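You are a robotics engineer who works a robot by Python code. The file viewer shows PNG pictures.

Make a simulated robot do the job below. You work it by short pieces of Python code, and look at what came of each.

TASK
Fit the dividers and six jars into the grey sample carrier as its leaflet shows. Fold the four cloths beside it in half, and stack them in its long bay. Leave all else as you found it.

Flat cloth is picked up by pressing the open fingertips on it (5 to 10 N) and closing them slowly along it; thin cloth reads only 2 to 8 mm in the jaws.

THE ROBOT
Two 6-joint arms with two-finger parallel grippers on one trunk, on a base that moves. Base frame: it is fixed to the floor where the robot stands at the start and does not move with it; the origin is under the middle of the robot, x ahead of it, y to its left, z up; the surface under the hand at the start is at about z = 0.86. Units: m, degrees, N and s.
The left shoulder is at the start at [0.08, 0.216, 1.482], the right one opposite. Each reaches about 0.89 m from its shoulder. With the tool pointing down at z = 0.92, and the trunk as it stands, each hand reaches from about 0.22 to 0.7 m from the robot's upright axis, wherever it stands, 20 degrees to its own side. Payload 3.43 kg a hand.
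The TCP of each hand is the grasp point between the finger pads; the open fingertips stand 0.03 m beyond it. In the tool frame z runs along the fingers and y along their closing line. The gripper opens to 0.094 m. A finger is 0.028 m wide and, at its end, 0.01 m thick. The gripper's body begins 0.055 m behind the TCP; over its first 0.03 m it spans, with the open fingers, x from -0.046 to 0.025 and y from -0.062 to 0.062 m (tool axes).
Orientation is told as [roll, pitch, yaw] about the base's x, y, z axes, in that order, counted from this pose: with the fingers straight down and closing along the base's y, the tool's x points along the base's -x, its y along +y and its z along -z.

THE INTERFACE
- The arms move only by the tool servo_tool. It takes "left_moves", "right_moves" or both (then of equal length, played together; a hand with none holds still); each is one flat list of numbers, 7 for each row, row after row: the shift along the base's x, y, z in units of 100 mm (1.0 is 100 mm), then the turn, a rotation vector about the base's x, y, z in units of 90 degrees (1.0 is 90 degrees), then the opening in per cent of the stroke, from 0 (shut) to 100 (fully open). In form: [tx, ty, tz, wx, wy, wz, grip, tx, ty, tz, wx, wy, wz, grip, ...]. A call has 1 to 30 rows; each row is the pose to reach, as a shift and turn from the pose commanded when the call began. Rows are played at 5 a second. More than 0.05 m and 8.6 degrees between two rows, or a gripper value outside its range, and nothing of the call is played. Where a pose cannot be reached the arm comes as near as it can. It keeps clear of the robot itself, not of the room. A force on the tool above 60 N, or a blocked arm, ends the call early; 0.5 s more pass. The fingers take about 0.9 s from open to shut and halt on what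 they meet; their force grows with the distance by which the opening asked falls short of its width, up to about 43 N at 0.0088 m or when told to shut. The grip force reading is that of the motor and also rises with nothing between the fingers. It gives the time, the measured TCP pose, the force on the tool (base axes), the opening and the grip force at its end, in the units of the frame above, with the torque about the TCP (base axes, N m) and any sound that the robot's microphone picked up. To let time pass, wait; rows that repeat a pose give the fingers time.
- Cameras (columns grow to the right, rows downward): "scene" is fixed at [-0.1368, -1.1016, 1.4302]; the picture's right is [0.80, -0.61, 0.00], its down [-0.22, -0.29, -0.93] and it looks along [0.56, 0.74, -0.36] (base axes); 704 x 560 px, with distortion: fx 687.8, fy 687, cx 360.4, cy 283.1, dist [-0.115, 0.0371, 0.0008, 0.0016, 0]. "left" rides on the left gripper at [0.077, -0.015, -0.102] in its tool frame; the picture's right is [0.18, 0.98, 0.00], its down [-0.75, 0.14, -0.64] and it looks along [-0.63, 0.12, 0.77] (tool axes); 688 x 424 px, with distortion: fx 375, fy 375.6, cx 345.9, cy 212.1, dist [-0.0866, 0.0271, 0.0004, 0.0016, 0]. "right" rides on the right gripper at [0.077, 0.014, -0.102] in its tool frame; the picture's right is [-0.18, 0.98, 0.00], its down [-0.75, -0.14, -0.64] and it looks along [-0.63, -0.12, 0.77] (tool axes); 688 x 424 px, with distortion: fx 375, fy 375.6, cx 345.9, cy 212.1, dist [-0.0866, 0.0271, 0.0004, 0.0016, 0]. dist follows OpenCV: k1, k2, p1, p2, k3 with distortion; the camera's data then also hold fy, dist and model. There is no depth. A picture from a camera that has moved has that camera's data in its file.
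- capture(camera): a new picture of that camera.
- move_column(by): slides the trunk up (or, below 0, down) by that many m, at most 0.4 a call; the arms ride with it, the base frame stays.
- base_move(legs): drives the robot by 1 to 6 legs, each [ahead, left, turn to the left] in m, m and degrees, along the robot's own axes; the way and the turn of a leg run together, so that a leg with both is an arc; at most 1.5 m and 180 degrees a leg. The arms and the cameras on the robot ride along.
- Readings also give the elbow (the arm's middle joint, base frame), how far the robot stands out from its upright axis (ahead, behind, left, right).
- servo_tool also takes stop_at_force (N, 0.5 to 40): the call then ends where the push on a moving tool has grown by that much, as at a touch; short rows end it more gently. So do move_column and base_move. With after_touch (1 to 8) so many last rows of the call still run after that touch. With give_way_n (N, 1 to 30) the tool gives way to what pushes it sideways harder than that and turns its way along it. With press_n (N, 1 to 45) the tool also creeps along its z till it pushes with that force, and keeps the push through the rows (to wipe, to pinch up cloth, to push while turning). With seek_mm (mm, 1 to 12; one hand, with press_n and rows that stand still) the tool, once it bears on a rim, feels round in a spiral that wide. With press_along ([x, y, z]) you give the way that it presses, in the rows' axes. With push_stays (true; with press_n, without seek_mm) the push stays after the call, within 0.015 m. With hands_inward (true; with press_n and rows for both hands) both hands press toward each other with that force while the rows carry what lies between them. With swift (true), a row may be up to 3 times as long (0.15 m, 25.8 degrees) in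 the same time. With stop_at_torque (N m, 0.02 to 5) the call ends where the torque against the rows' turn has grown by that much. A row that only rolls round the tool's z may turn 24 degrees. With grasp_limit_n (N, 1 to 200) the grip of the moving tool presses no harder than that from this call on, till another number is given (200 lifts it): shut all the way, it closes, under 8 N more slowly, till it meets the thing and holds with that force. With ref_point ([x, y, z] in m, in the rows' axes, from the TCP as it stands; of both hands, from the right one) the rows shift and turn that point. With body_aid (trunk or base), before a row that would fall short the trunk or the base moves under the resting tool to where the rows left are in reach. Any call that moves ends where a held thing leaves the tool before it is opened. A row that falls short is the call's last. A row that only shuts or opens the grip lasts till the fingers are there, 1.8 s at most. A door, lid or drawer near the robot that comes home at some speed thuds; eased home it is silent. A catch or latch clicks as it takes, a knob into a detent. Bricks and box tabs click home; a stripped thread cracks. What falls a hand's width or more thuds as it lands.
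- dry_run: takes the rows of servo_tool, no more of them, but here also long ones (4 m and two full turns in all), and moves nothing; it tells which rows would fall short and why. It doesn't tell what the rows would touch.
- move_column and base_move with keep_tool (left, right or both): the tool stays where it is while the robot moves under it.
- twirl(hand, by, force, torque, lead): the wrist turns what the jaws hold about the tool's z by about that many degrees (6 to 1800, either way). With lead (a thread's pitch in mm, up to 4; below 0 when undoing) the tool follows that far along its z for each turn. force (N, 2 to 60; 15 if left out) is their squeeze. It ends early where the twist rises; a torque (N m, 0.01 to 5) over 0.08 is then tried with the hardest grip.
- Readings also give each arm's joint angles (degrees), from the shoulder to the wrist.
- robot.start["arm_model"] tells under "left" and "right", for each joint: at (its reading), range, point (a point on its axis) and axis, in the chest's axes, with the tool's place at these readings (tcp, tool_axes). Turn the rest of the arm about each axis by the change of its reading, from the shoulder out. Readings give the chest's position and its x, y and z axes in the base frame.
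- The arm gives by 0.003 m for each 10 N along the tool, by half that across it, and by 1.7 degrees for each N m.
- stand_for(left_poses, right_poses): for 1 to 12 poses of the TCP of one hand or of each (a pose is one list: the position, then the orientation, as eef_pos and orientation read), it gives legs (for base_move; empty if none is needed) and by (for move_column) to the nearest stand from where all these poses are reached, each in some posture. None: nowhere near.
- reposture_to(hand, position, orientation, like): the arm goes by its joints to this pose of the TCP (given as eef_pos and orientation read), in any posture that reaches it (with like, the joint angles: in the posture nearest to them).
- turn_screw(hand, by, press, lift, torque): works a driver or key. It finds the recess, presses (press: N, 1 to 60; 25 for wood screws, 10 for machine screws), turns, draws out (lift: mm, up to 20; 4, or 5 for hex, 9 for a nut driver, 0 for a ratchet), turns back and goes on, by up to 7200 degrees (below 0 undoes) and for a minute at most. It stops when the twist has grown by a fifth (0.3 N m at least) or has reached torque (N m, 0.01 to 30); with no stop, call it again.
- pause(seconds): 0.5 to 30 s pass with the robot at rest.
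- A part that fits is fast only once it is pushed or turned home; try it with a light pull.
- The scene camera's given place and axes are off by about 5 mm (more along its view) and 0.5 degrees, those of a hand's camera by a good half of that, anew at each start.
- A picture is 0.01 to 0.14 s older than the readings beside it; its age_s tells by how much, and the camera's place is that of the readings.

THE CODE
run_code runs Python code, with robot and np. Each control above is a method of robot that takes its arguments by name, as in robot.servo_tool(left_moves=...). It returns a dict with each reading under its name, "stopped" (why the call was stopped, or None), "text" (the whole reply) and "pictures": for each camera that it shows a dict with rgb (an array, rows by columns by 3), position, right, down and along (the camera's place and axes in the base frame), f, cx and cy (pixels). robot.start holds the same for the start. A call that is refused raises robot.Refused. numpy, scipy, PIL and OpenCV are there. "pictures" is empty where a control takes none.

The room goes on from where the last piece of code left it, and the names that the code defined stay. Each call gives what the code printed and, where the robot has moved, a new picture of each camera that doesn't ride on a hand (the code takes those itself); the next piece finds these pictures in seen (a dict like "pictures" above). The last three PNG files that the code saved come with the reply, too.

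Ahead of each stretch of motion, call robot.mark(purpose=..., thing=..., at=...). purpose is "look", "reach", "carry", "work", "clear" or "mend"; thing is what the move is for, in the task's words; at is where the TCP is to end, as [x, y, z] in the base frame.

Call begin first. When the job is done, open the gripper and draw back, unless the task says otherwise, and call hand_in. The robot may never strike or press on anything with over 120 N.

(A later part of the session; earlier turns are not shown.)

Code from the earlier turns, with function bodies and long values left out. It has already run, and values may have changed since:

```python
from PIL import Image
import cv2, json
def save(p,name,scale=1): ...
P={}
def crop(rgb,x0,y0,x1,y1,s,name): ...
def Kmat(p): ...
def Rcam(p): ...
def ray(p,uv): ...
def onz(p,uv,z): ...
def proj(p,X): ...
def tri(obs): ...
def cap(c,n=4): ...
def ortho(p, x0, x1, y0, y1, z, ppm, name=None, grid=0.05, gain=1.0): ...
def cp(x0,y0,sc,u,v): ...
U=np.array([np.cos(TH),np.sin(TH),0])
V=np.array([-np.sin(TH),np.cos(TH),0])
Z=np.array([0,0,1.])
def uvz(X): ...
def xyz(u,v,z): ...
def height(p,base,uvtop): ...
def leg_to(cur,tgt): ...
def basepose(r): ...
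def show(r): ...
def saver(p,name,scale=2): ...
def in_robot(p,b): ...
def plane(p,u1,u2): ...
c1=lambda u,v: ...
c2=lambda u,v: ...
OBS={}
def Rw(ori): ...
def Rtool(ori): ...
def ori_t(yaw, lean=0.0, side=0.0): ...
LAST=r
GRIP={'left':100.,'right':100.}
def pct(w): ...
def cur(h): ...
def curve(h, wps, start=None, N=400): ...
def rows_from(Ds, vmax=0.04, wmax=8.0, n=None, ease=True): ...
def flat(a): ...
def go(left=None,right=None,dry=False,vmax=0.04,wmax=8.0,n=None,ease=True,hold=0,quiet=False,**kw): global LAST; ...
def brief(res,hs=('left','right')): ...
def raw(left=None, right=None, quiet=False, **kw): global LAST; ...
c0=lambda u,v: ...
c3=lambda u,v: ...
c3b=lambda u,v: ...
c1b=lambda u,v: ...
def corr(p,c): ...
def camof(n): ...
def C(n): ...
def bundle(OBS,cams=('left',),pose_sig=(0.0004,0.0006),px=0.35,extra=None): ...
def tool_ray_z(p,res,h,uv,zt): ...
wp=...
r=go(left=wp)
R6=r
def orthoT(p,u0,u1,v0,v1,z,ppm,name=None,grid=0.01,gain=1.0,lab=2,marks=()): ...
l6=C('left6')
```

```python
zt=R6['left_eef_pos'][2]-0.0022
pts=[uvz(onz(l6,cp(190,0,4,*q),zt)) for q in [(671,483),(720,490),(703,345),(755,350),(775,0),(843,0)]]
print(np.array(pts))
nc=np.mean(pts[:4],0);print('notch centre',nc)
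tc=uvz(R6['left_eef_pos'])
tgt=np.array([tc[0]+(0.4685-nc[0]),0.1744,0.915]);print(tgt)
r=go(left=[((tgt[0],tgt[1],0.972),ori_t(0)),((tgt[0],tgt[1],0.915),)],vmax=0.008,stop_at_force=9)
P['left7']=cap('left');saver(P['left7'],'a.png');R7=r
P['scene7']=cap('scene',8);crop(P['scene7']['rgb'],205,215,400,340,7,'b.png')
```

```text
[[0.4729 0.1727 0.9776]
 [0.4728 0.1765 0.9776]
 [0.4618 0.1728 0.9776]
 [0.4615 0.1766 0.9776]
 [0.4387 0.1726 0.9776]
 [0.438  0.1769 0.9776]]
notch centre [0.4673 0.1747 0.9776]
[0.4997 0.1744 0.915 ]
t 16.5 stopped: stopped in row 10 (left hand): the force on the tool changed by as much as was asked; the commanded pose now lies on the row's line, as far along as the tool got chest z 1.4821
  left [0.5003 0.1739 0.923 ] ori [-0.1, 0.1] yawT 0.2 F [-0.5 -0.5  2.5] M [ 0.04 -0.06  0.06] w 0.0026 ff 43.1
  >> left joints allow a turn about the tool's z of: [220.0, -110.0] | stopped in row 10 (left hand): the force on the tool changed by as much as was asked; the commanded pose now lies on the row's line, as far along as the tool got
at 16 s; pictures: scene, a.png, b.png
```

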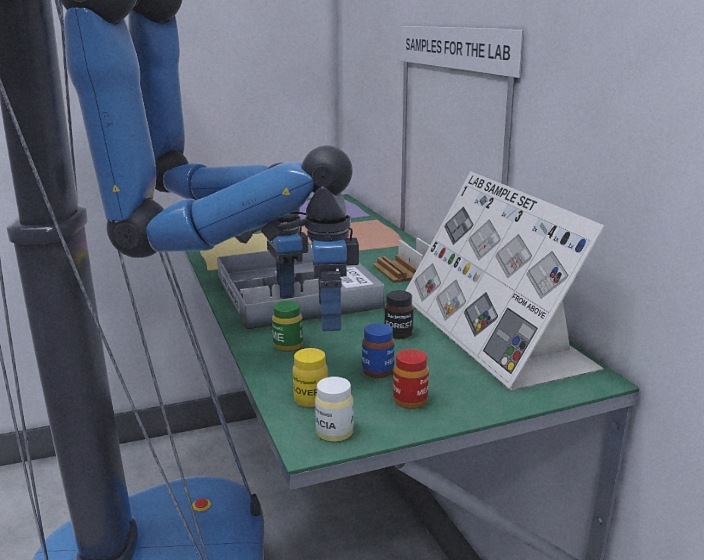

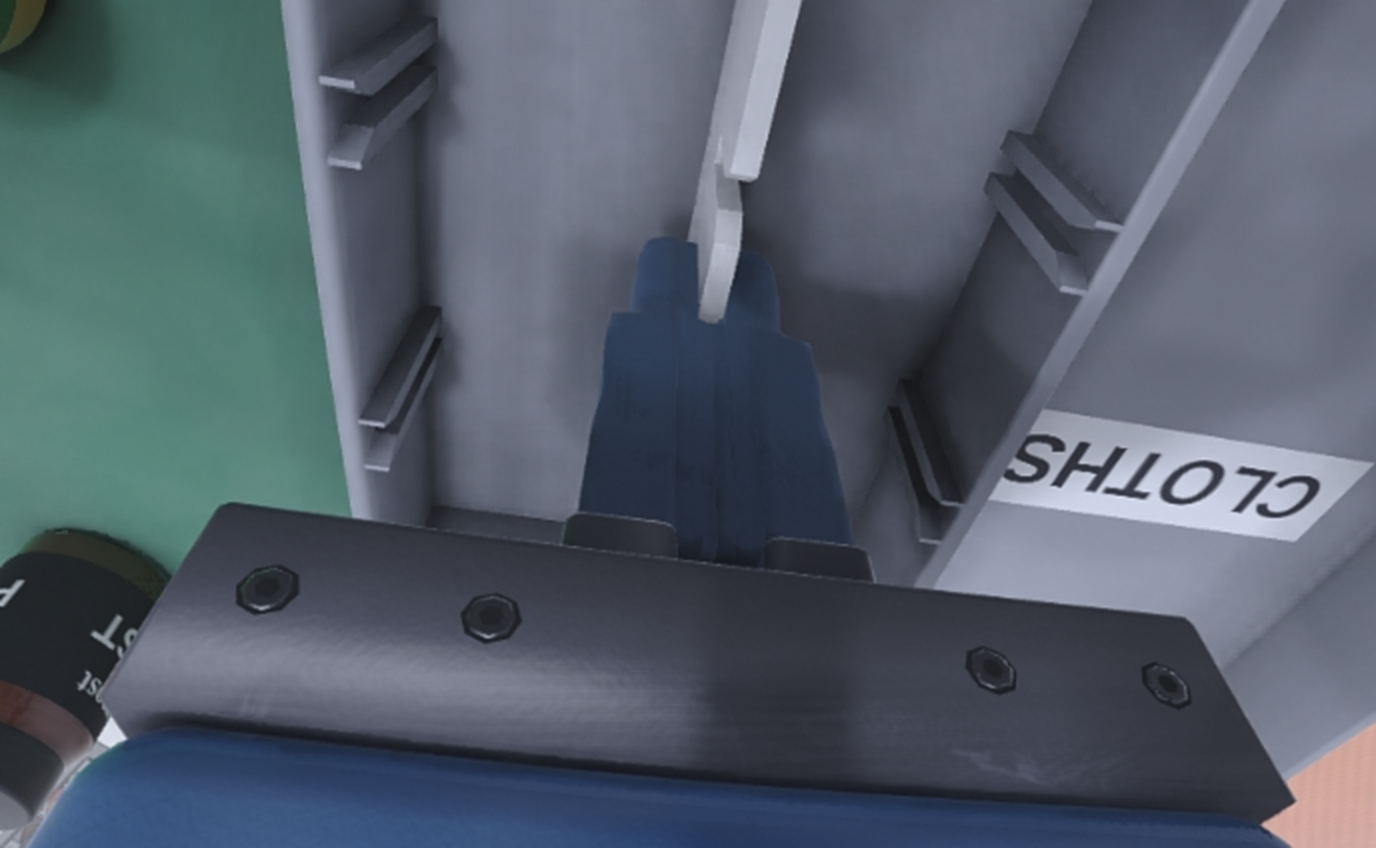

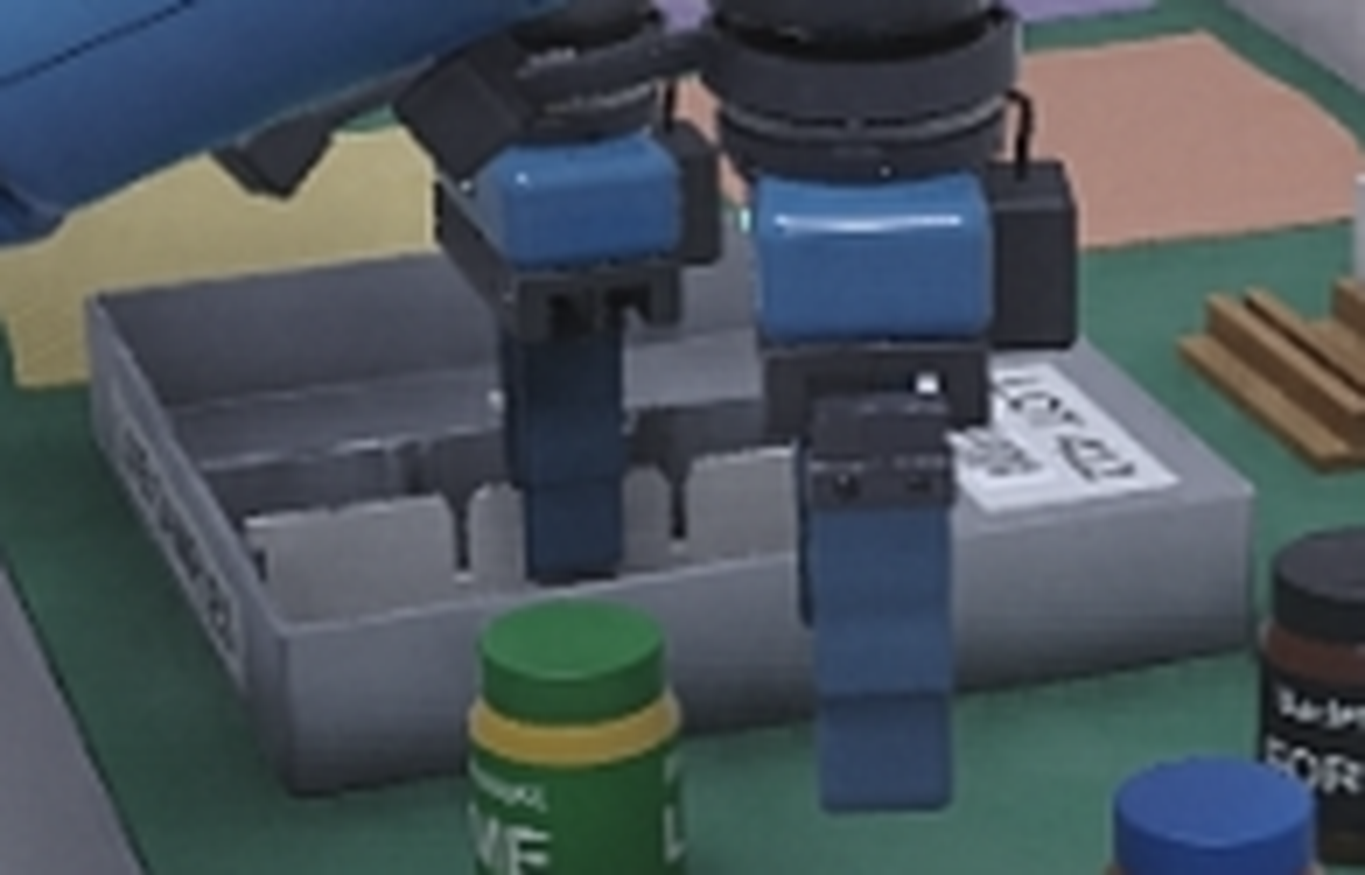

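```python
def sub(p,uv,w=4):
    g=cv2.cvtColor(p['rgb'],cv2.COLOR_RGB2GRAY).astype(np.float32)
    return cv2.cornerSubPix(g,np.float32([[uv]]),(w,w),(-1,-1),(3,50,1e-3))[0,0].astype(float)
h2=lambda u,v:np.array([u,v])/2-.25
OBS['cl_nr']=[('left0',sub(P['left0'],h2(710,156))),('left6',sub(P['left6'],h2(951,297)))]
OBS['cl_fr']=[('left0',sub(P['left0'],h2(664,243))),('left6',sub(P['left6'],h2(913,381)))]
OBS['cl_nl']=[('left6',sub(P['left6'],h2(1264,352))),('left7',sub(P['left7'],h2(1374,464)))]
OBS['cl_fl']=[('left6',sub(P['left6'],h2(1207,428))),('left7',sub(P['left7'],h2(1297,541)))]
OBS['blk_nr'].append(('left6',cp(190,0,4,133,955)))
OBS['lab_nr'].append(('left6',cp(190,0,4,181,1030)))
OBS['rib_nr_f']=[('left6',cp(190,0,4,143,160)),('left7',h2(361,167))]
OBS['rib_fr_n']=[('left6',cp(190,0,4,151,579)),('left7',h2(386,425))]
OBS['rib_nl_f']=[('left6',cp(190,0,4,1162,343)),('left7',h2(1060,288))]
OBS['rib_fr_bot']=[('left6',cp(190,0,4,221,433)),('left7',h2(441,308))]
OBS['rib_nl_bot']=[('left6',cp(190,0,4,1108,129)),('left7',h2(1010,131))]
X=bundle(OBS)
l7=C('left7')
print(uvz(onz(l7,h2(690,235),0.871)))
crop(l7['rgb'],290,0,420,180,7,'a.png')
```

```text
left mm [-0.518   0.6745  0.5491] deg [-0.0277  0.1048 -0.2425] sd [0.6289 1.3831 1.6041] [0.0934 0.1252 0.1077]
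{'left0': [0.1, -0.0, 0.0], 'left1': [-0.2, -0.2, 0.0], 'left2': [0.3, 0.0, 0.2], 'left3': [-0.1, 0.1, -0.1], 'left6': [-0.1, -0.0, -0.3], 'left7': [-0.0, 0.1, 0.1]}
L_r_back [0.7896 0.1957 0.9209] [[-0.3, -0.2], [0.5, 0.0], [-0.1, 0.1]]
L_r_front [0.7854 0.1956 0.9207] [[-0.5, -0.3], [0.6, 0.1], [-0.2, 0.1]]
L_n1_r_back [0.7888 0.2527 0.9211] [[-0.2, -0.5], [0.4, 0.2], [-0.1, 0.3]]
L_n1_l_back [0.7886 0.2637 0.9212] [[-0.5, -0.4], [0.5, 0.3], [-0.2, 0.1]]
S1_r_back [0.8377 0.229  0.9205] [[-0.1, -0.2], [0.3, -0.0]]
rack_r_top [0.7655 0.2303 0.8697] [[-0.1, -0.1], [0.3, -0.1], [-0.0, 0.2]]
rail_r_top [0.7764 0.2306 0.8845] [[0.4, -0.6], [0.1, 0.5], [-0.3, 0.2]]
leaf_bl [0.7469 0.1411 0.8678] [[-0.6, -0.4], [0.9, 0.2]]
L_n2_r_back [0.7878 0.3179 0.9218] [[0.3, 0.0], [-0.1, 0.2]]
S2_r_back [0.8855 0.2295 0.9208] [[0.4, -0.1], [-0.0, 0.2]]
S2_l_back [0.8833 0.3543 0.9219] [[0.2, 0.1], [0.0, 0.1]]
S2_l_front [0.8797 0.3543 0.9212] [[0.3, -0.3], [0.2, 0.3]]
rail2_r [0.825  0.2307 0.8835] [[0.4, -0.2], [0.1, 0.3]]
lab_fr [0.6715 0.1195 0.9157] [[-0.0, -0.0], [-0.2, -0.4]]
lab_fl [0.6715 0.2294 0.9154] [[0.2, 0.1], [-0.5, -0.4], [-0.3, 0.0]]
lab_nl [0.6117 0.2295 0.9158] [[0.5, -0.0], [-0.2, 0.4]]
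lab_nr [0.6114 0.1194 0.9156] [[0.2, -0.1], [-0.2, 0.2], [-0.3, 0.1]]
blk_nr [0.5962 0.1118 0.9147] [[0.3, 0.1], [-0.3, 0.1], [-0.5, -0.0]]
blk_nl [0.5964 0.2365 0.9151] [[-0.0, 0.0], [-0.4, -0.0]]
mid_far [0.6865 0.2422 0.9148] [[-0.5, -0.3], [-0.3, 0.0]]
cl_nr [0.5283 0.2635 0.8721] [[0.1, 0.1], [-0.0, -0.2]]
cl_fr [0.563  0.2632 0.872 ] [[0.2, -0.0], [-0.1, -0.0]]
cl_nl [0.5284 0.3833 0.8721] [[-0.0, 0.0], [-0.1, 0.1]]
cl_fl [0.5636 0.3836 0.8719] [[-0.1, 0.0], [-0.1, 0.1]]
rib_nr_f [0.4745 0.1164 0.9159] [[-0.6, -0.4], [0.1, 0.7]]
rib_fr_n [0.5269 0.1167 0.9156] [[-0.3, -0.1], [-0.0, 0.3]]
rib_nl_f [0.4751 0.2327 0.9141] [[0.1, -0.4], [-0.3, 0.5]]
rib_fr_bot [0.5265 0.1163 0.8723] [[-0.4, -0.2], [0.0, 0.4]]
rib_nl_bot [0.4616 0.2317 0.8732] [[-0.1, -0.2], [-0.2, 0.4]]
[0.4978 0.1718 0.871 ]
at 16 s; pictures: a.png
```

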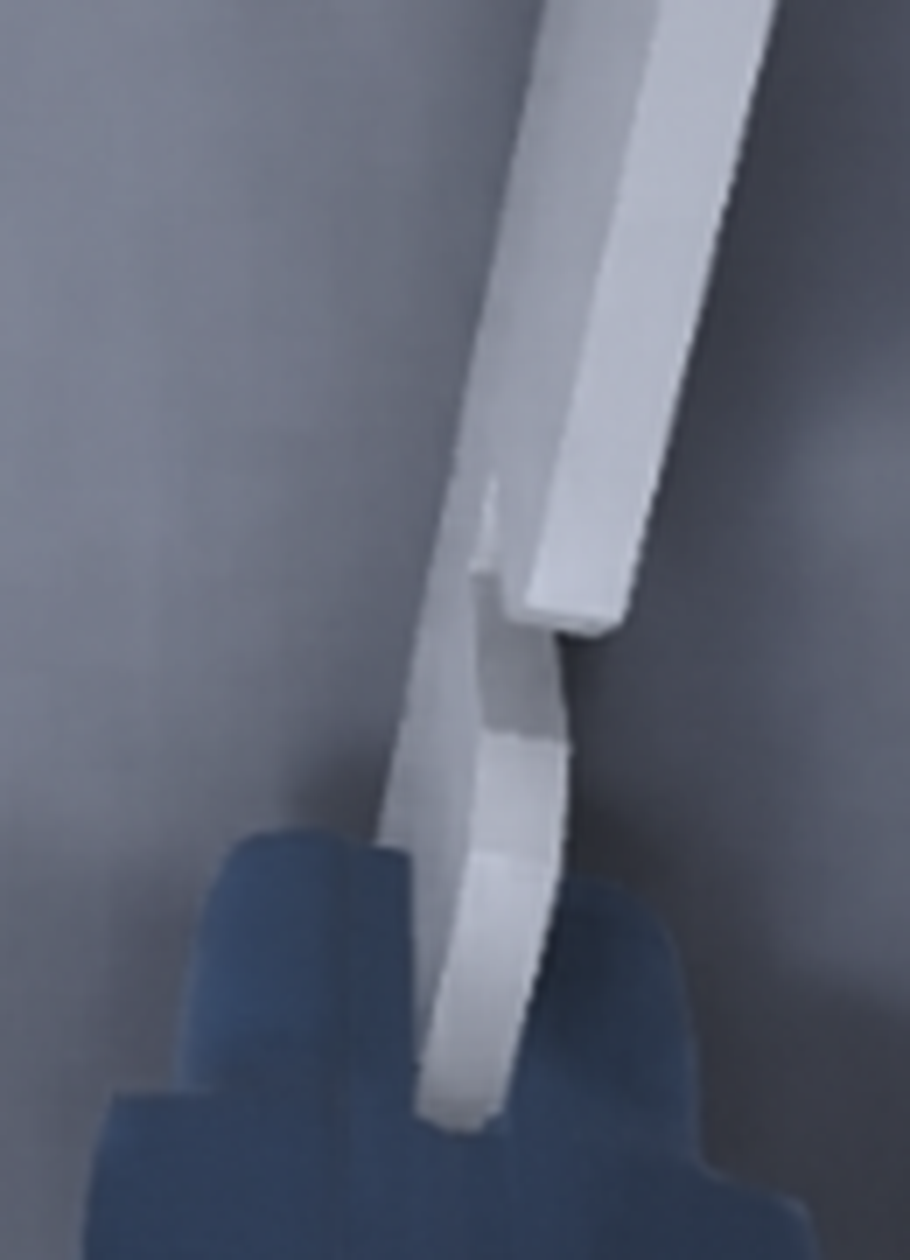

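```python
def onplane(p,uv,n,d):
    rr=ray(p,uv)[0];o=np.array(p['position']);return o+rr*(d-o@n)/(rr@n)
print('bottom in rack',uvz(onplane(C('left2'),c2(62,277),U,0.7853)),uvz(onplane(C('left2'),c2(1290,184),U,0.7825)),uvz(onplane(C('left1'),c1(118,210),U,0.7853)))
robot.mark(purpose='work',thing='long divider',at=list(xyz(0.5,0.174,0.922)))
r=raw(left=[[0,0,0,0]]*4,press_n=14)
```

```text
bottom in rack [0.7853 0.1996 0.8706] [0.7825 0.3823 0.8722] [0.7853 0.1992 0.872 ]
t 17.4 stopped: None chest z 1.4823
  left [0.5002 0.1738 0.923 ] ori [0.0, 0.1] yawT 0.2 F [-1.9 -0.7 15.1] M [0.1  0.07 0.05] w 0.0026 ff 42.2
  >> left joints allow a turn about the tool's z of: [220.0, -110.0]
at 17 s; pictures: scene
```

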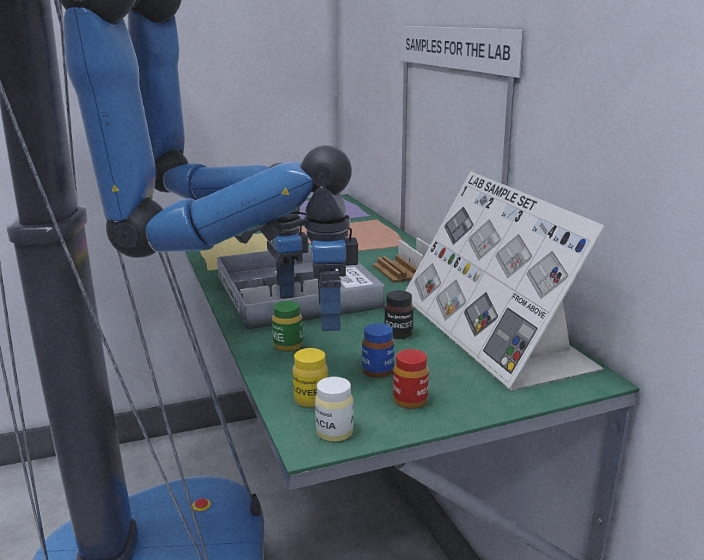

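```python
def go(left=None,right=None,dry=False,vmax=0.04,wmax=8.0,n=None,ease=True,hold=0,quiet=False,pre=None,post=None,**kw):
    global LAST
    hs=[h for h,w in (('left',left),('right',right)) if w is not None]
    old=dict(GRIP)
    if pre is not None:
        for h in hs: GRIP[h]=pre if np.isscalar(pre) else pre.get(h,GRIP[h])
    g0=dict(GRIP)
    Ds=[curve(h,{'left':left,'right':right}[h]) for h in hs]
    GRIP.update(old)
    R=rows_from(Ds,vmax,wmax,n,ease)
    if pre is not None: R=[np.vstack([[0,0,0,0,0,0,g0[h]],x]) for h,x in zip(hs,R)]
    if hold: R=[np.vstack([x]+[x[-1:]]*hold) for x in R]
    if post is not None: R=[np.vstack([x,np.r_[x[-1,:6],post if np.isscalar(post) else post.get(h,x[-1,6])]]) for h,x in zip(hs,R)]
    args={h+'_moves':flat(x) for h,x in zip(hs,R)}
    if dry:
        d=robot.dry_run(**args);print(len(R[0]),'rows;',d['text']);return d
    res=robot.servo_tool(**args,**kw);LAST=res
    for h,x in zip(hs,R): GRIP[h]=float(x[-1,6])
    if not quiet: brief(res,hs)
    return res
robot.mark(purpose='clear',thing='long divider',at=list(xyz(0.502,0.175,0.965)))
r=go(left=[((0.5002,0.174,0.965),)],pre=pct(0.028),ease=False,vmax=0.025)
robot.mark(purpose='reach',thing='first short divider',at=list(xyz(0.8343,0.3225,0.923)))
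r=go(left=[((0.55,0.195,0.985),ori_t(-12)),((0.80,0.31,0.985),ori_t(-85)),((0.8343,0.3225,0.962),ori_t(-89.1))])
P['left8']=cap('left');saver(P['left8'],'a.png');R8=r
P['scene8']=cap('scene',8);crop(P['scene8']['rgb'],205,215,450,340,6,'b.png')
```

```text
t 20.4 stopped: None chest z 1.4822
  left [0.5003 0.1736 0.9598] ori [0.1, 0.1] yawT 0.2 F [-1.4  1.   3.1] M [-0.1  -0.26 -0.05] w 0.0278 ff 0.2
  >> left joints allow a turn about the tool's z of: [220.0, -110.0]
t 23.4 stopped: None chest z 1.4822
  left [0.8339 0.3231 0.9624] ori [-0.1, -0.2] yawT -89.0 F [-1.4 -2.1  1.8] M [ 0.23 -0.25  0.08] w 0.0278 ff 0.1
  >> left joints allow a turn about the tool's z of: [90.0, -250.0]
at 23 s; pictures: scene, a.png, b.png
```

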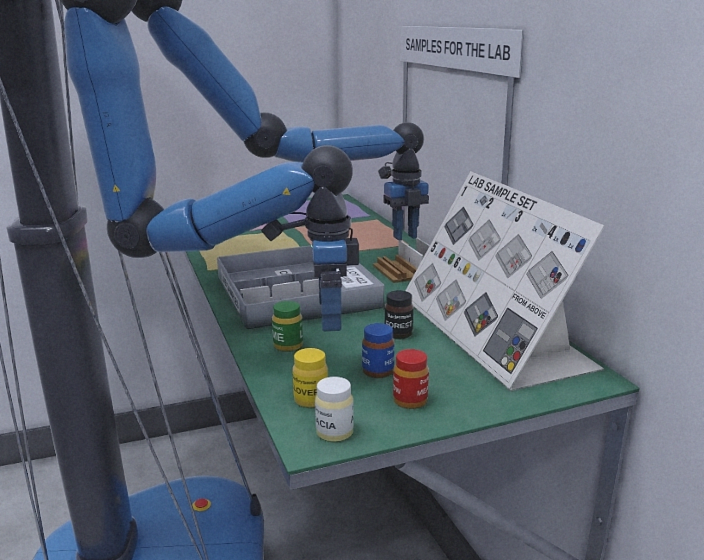

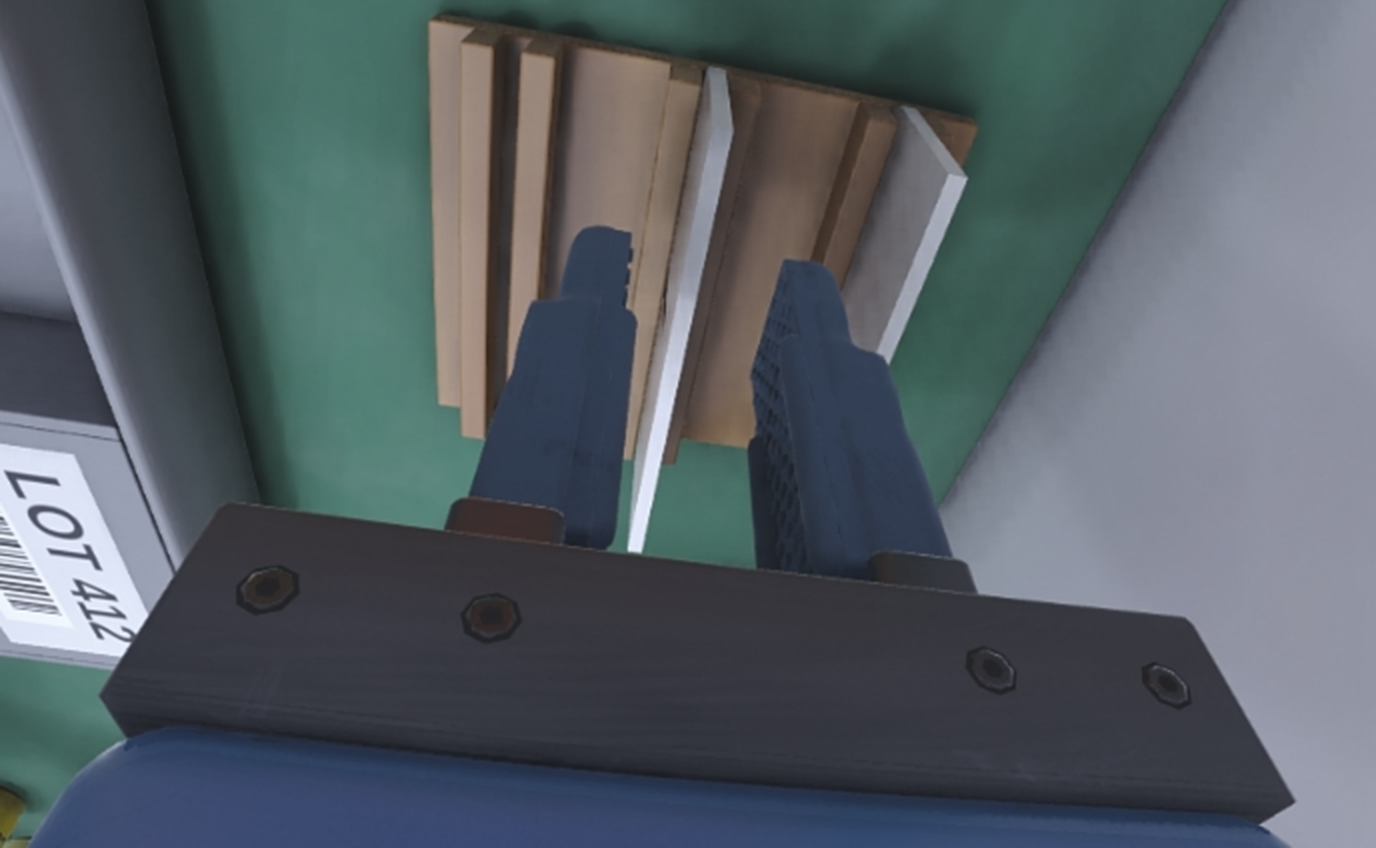

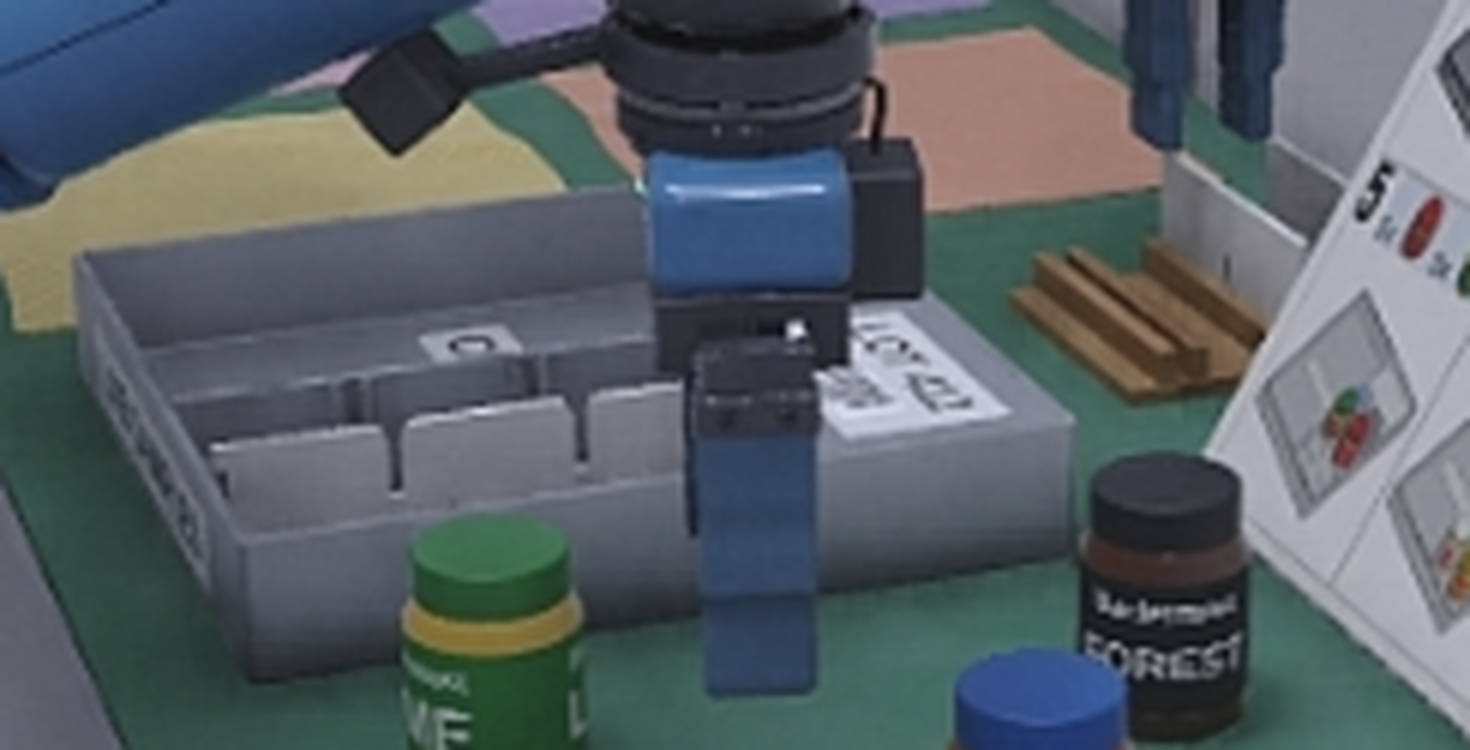

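```python
l8=C('left8')
for q in [(713,131),(734,134),(627,550),(642,551),(951,173),(968,178)]: print(uvz(onz(l8,h2(*q),0.921)))
r=go(left=[((0.8343,0.3225,0.923),ori_t(-89.1))],vmax=0.02,post=0)
P['left9']=cap('left');R9=r
assert 0.0015<r['left_gripper_width']<0.005
robot.mark(purpose='carry',thing='first short divider',at=list(xyz(0.5335,0.2054,0.923)))
t=uvz(r['left_eef_pos'])
r=go(left=[((t[0],t[1],0.955),),((0.80,0.31,0.99),ori_t(-89.3)),((0.57,0.22,0.992),ori_t(-90)),((0.5335,0.2054,0.982),ori_t(-90))])
P['left10']=cap('left');saver(P['left10'],'a.png');R10=r
orthoT(C('left10'),0.44,0.62,0.09,0.26,0.915,6000,'b.png')
```

```text
[0.8317 0.3528 0.921 ]
[0.8358 0.3531 0.921 ]
[0.8329 0.2291 0.921 ]
[0.8373 0.2295 0.921 ]
[0.8799 0.3545 0.921 ]
[0.8837 0.3542 0.921 ]
t 25.0 stopped: None chest z 1.4822
  left [0.8339 0.322  0.923 ] ori [0.2, 0.3] yawT -88.9 F [-0.9 -0.8  2.8] M [ 0.14 -0.13  0.09] w 0.0029 ff 43.3
  >> left joints allow a turn about the tool's z of: [90.0, -250.0]
t 27.7 stopped: None chest z 1.4822
  left [0.5335 0.206  0.9815] ori [-0.1, -0.4] yawT -89.9 F [ 1.  -0.5  1.4] M [ 0.08  0.08 -0.03] w 0.0026 ff 42.9
  >> left joints allow a turn about the tool's z of: [120.0, -210.0]
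at 28 s; pictures: scene, a.png, b.png
```

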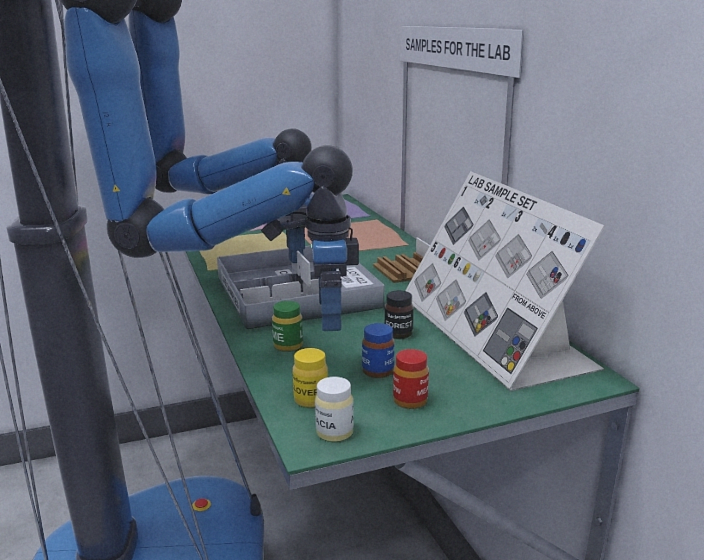

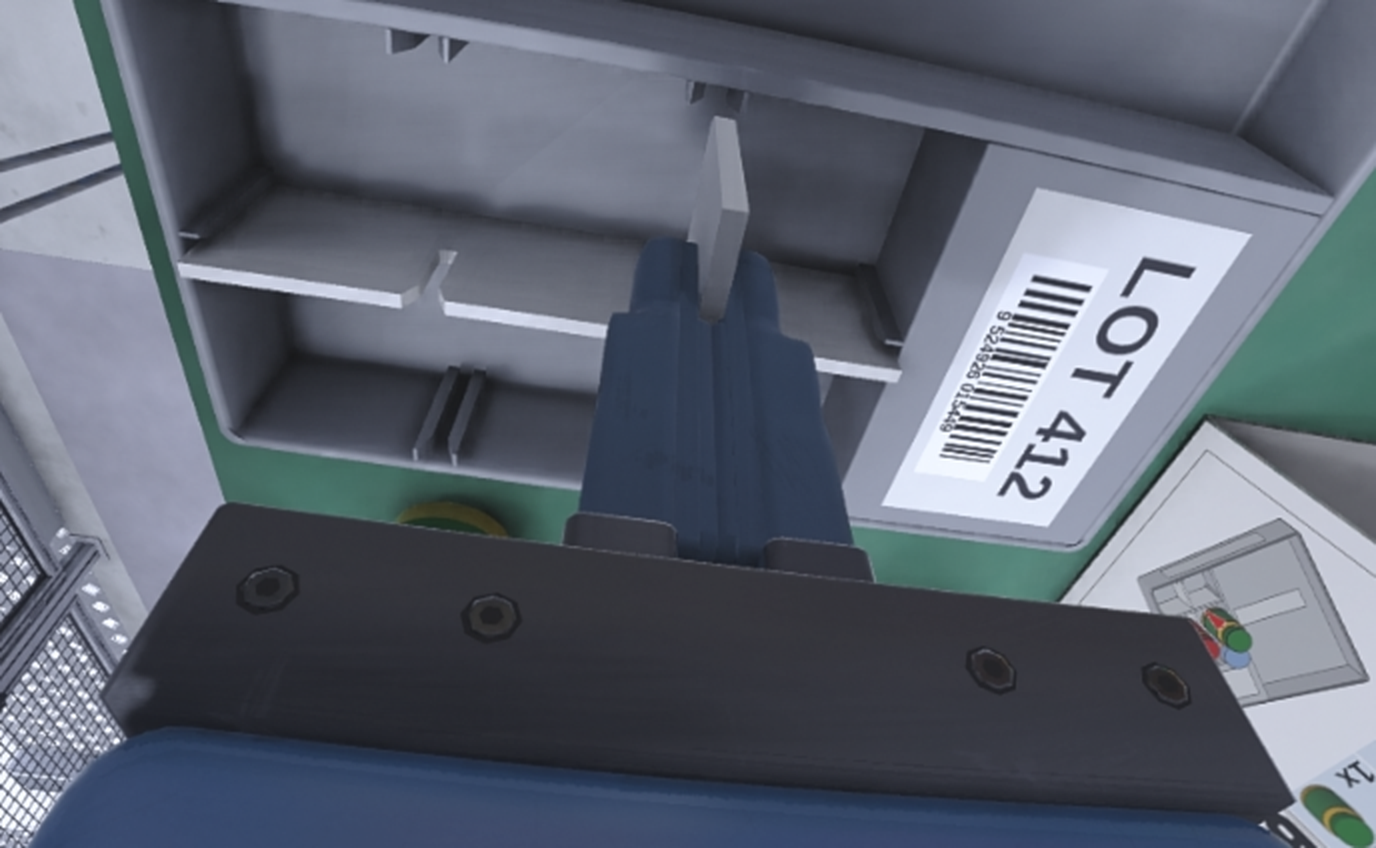

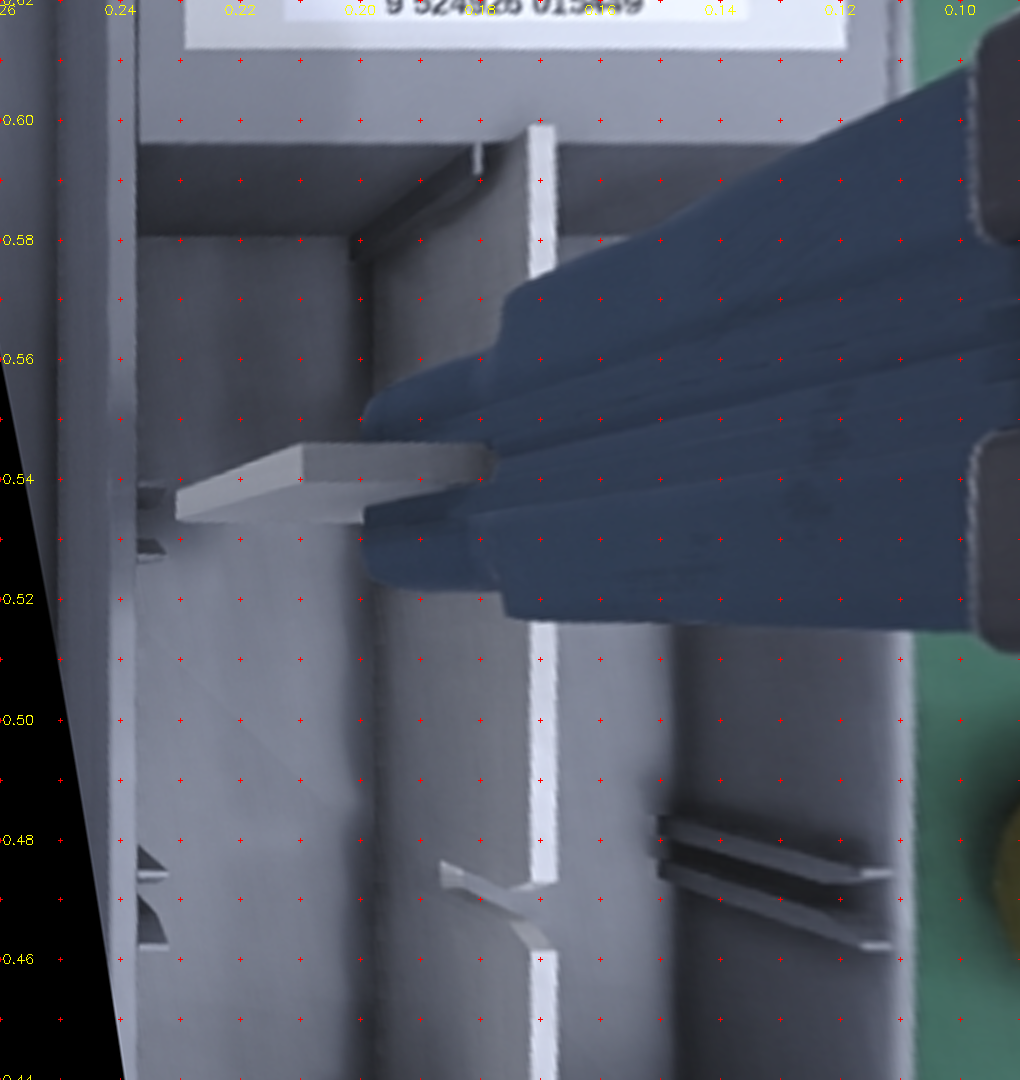

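```python
l10=C('left10');zt=R10['left_eef_pos'][2]-0.002
e=np.array([uvz(onz(l10,h2(*q),zt)) for q in [(722,209),(749,212)]]);print(e)
print('long',[uvz(onz(l10,h2(*q),0.921)) for q in [(402,295),(401,307),(443,302),(444,314),(900,370),(897,382),(178,263),(182,276)]])
t=uvz(R10['left_eef_pos']);print(t)
tv=t[1]+(0.1744+0.0622-e[:,1].mean());print(tv)
assert abs(tv-0.2054)<0.002
r=go(left=[((0.5335,tv,0.974),ori_t(-90)),((0.5335,tv,0.916),)],vmax=0.008,stop_at_force=9)
P['left11']=cap('left');saver(P['left11'],'a.png');R11=r
```

```text
[[0.532  0.2372 0.9795]
 [0.536  0.2375 0.9795]]
long [array([0.464 , 0.1752, 0.921 ]), array([0.4635, 0.1716, 0.921 ]), array([0.4744, 0.175 , 0.921 ]), array([0.4745, 0.1714, 0.921 ]), array([0.5957, 0.1758, 0.921 ]), array([0.5963, 0.1718, 0.921 ]), array([0.4073, 0.175 , 0.921 ]), array([0.4074, 0.1713, 0.921 ])]
[0.5335 0.206  0.9815]
0.20525159995810302
t 31.0 stopped: stopped in row 10 (left hand): the force on the tool changed by as much as was asked; the commanded pose now lies on the row's line, as far along as the tool got chest z 1.4822
  left [0.533  0.205  0.9228] ori [0.0, 0.2] yawT -90.4 F [-1.5 -0.1  3.5] M [ 0.05 -0.09  0.11] w 0.0026 ff 43.1
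  >> left joints allow a turn about the tool's z of: [120.0, -210.0] | stopped in row 10 (left hand): the force on the tool changed by as much as was asked; the commanded pose now lies on the row's line, as far along as the tool got
at 31 s; pictures: scene, a.png
```

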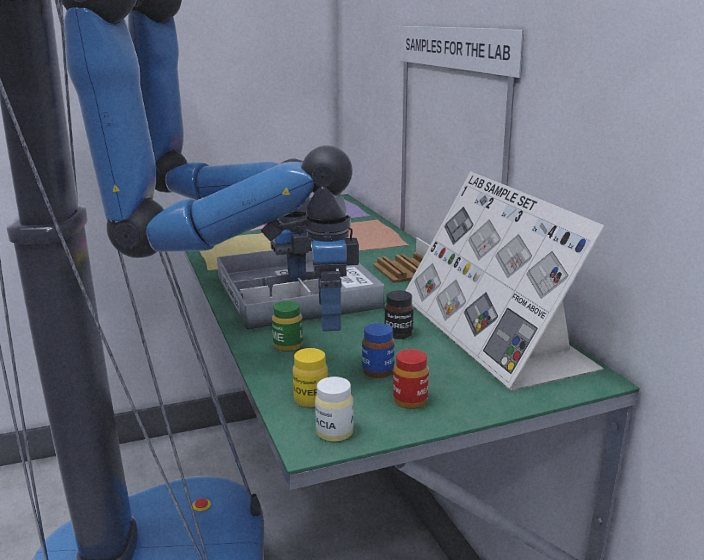

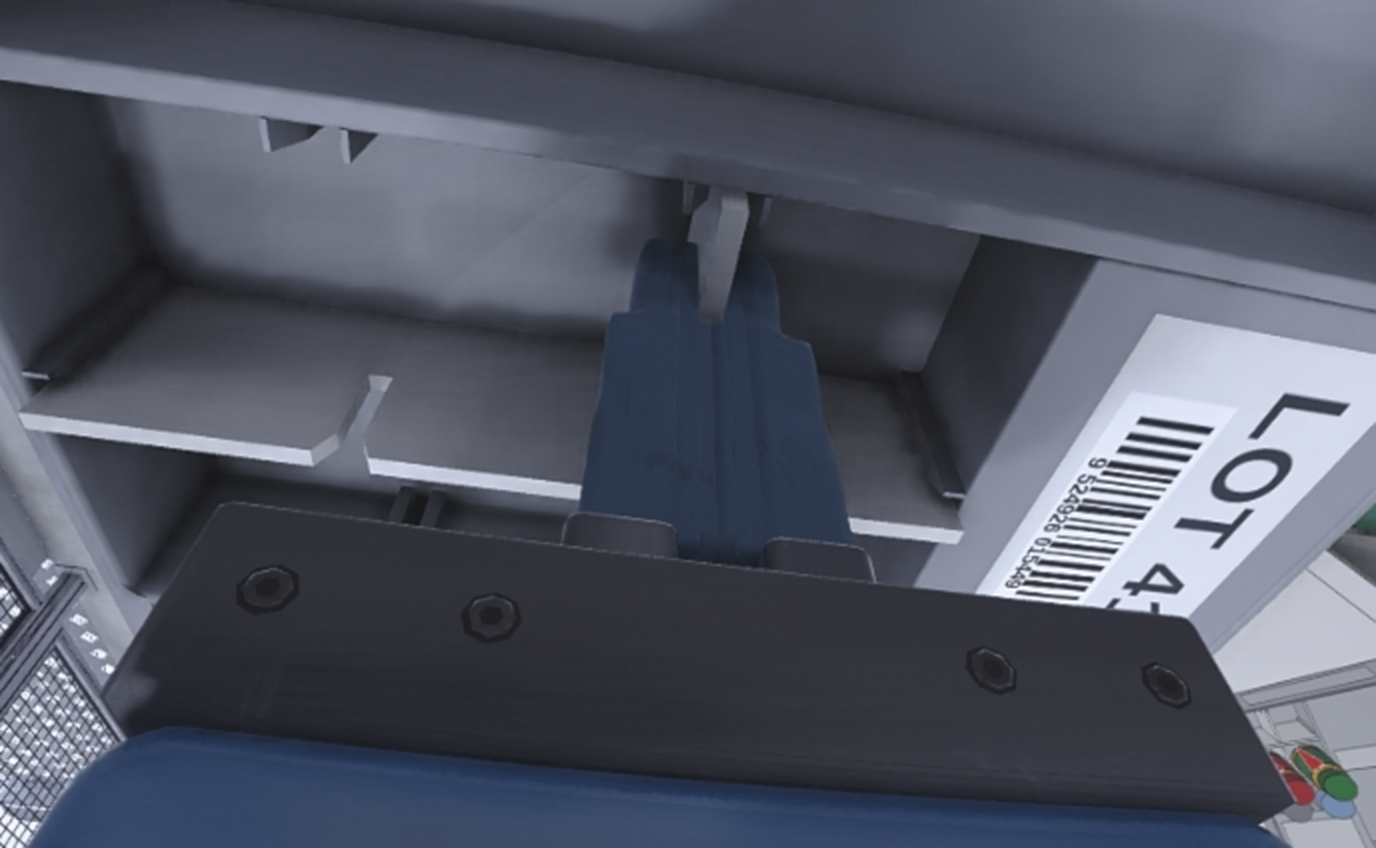

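```python
robot.mark(purpose='clear',thing='first short divider',at=list(xyz(0.533,0.205,0.965)))
r=go(left=[((0.533,0.205,0.965),)],pre=pct(0.028),ease=False,vmax=0.025)
robot.mark(purpose='reach',thing='second short divider',at=list(xyz(0.882,0.323,0.923)))
r=go(left=[((0.57,0.22,0.98),),((0.85,0.315,0.98),ori_t(-89.1)),((0.882,0.323,0.96),)])
P['left12']=cap('left');R12=r;saver(P['left12'],'a.png')
```

```text
t 32.5 stopped: None chest z 1.4822
  left [0.5334 0.2051 0.9646] ori [0.0, 0.2] yawT -90.4 F [-0.4 -1.   0.4] M [ 0.12 -0.13  0.05] w 0.0278 ff 0.1
  >> left joints allow a turn about the tool's z of: [120.0, -210.0]
t 35.2 stopped: None chest z 1.4822
  left [0.8822 0.323  0.9607] ori [-0.1, -0.2] yawT -89.0 F [-0.7 -0.8  2.8] M [ 0.19 -0.07  0.  ] w 0.0278 ff 0.1
  >> left joints allow a turn about the tool's z of: [90.0, -250.0]
at 35 s; pictures: scene, a.png
```

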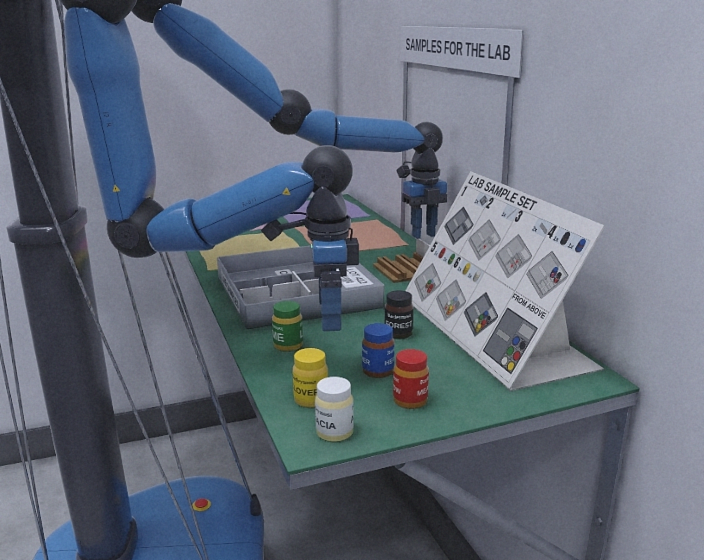

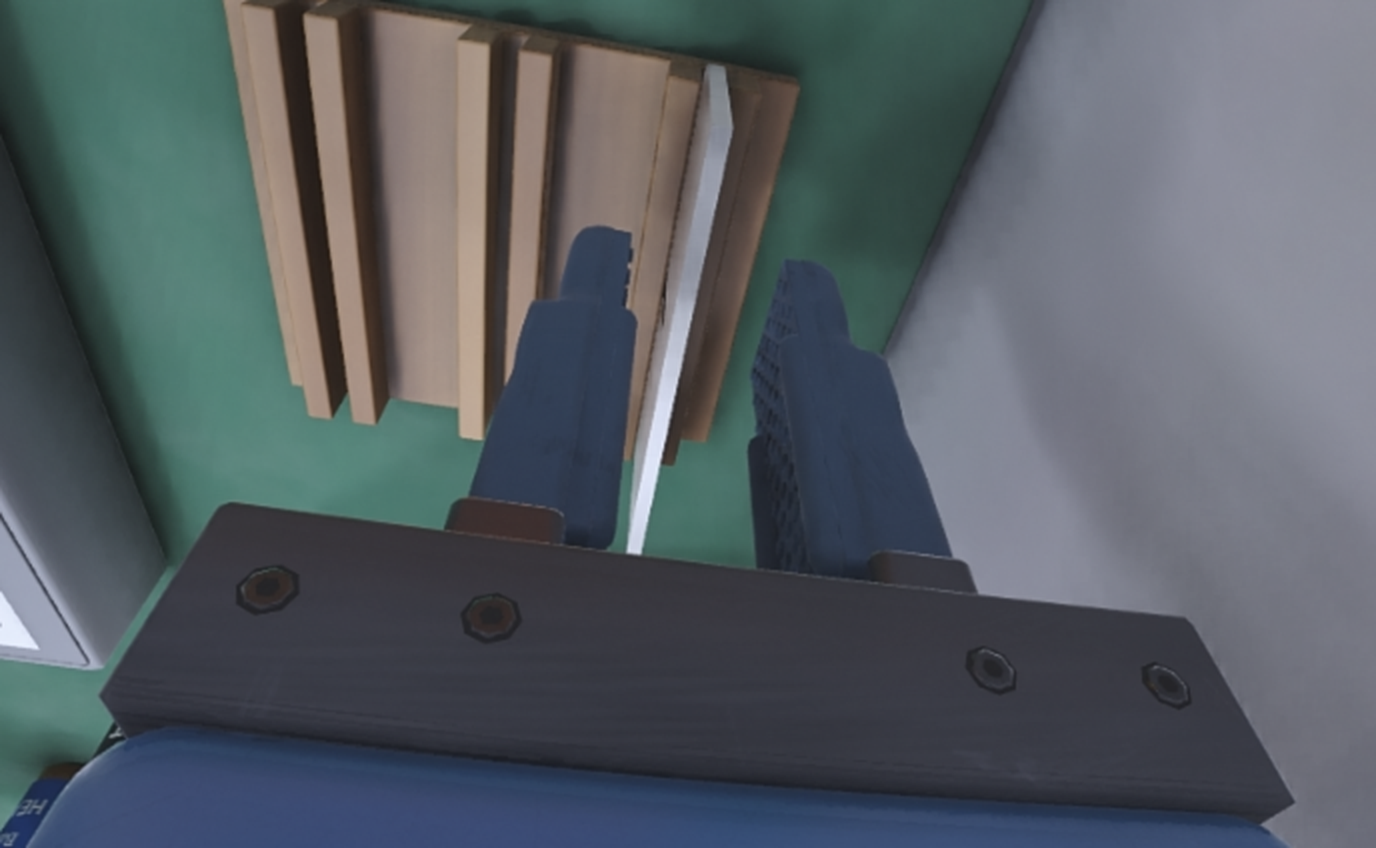

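```python
r=go(left=[((0.882,0.323,0.923),ori_t(-89.1))],vmax=0.02,post=0)
assert 0.0015<r['left_gripper_width']<0.005
robot.mark(purpose='carry',thing='second short divider',at=list(xyz(0.4685,0.2054,0.923)))
t=uvz(r['left_eef_pos'])
r=go(left=[((t[0],t[1],0.955),),((0.845,0.312,0.99),ori_t(-89.3)),((0.505,0.217,0.993),ori_t(-90)),((0.4685,0.2054,0.982),ori_t(-90))])
P['left13']=cap('left');saver(P['left13'],'a.png');R13=r
orthoT(C('left13'),0.39,0.57,0.09,0.26,0.915,6000,'b.png')
```

```text
t 37.1 stopped: None chest z 1.4823
  left [0.8823 0.3225 0.9233] ori [0.2, 0.3] yawT -89.0 F [ 1.2 -1.4  5.4] M [ 0.2   0.18 -0.07] w 0.0026 ff 43.4
  >> left joints allow a turn about the tool's z of: [90.0, -250.0]
t 40.4 stopped: None chest z 1.4822
  left [0.468  0.2062 0.9815] ori [0.0, 0.1] yawT -89.9 F [-1.5 -1.8  1.1] M [ 0.33 -0.23  0.15] w 0.0026 ff 43.3
  >> left joints allow a turn about the tool's z of: [130.0, -200.0]
at 40 s; pictures: scene, a.png, b.png
```

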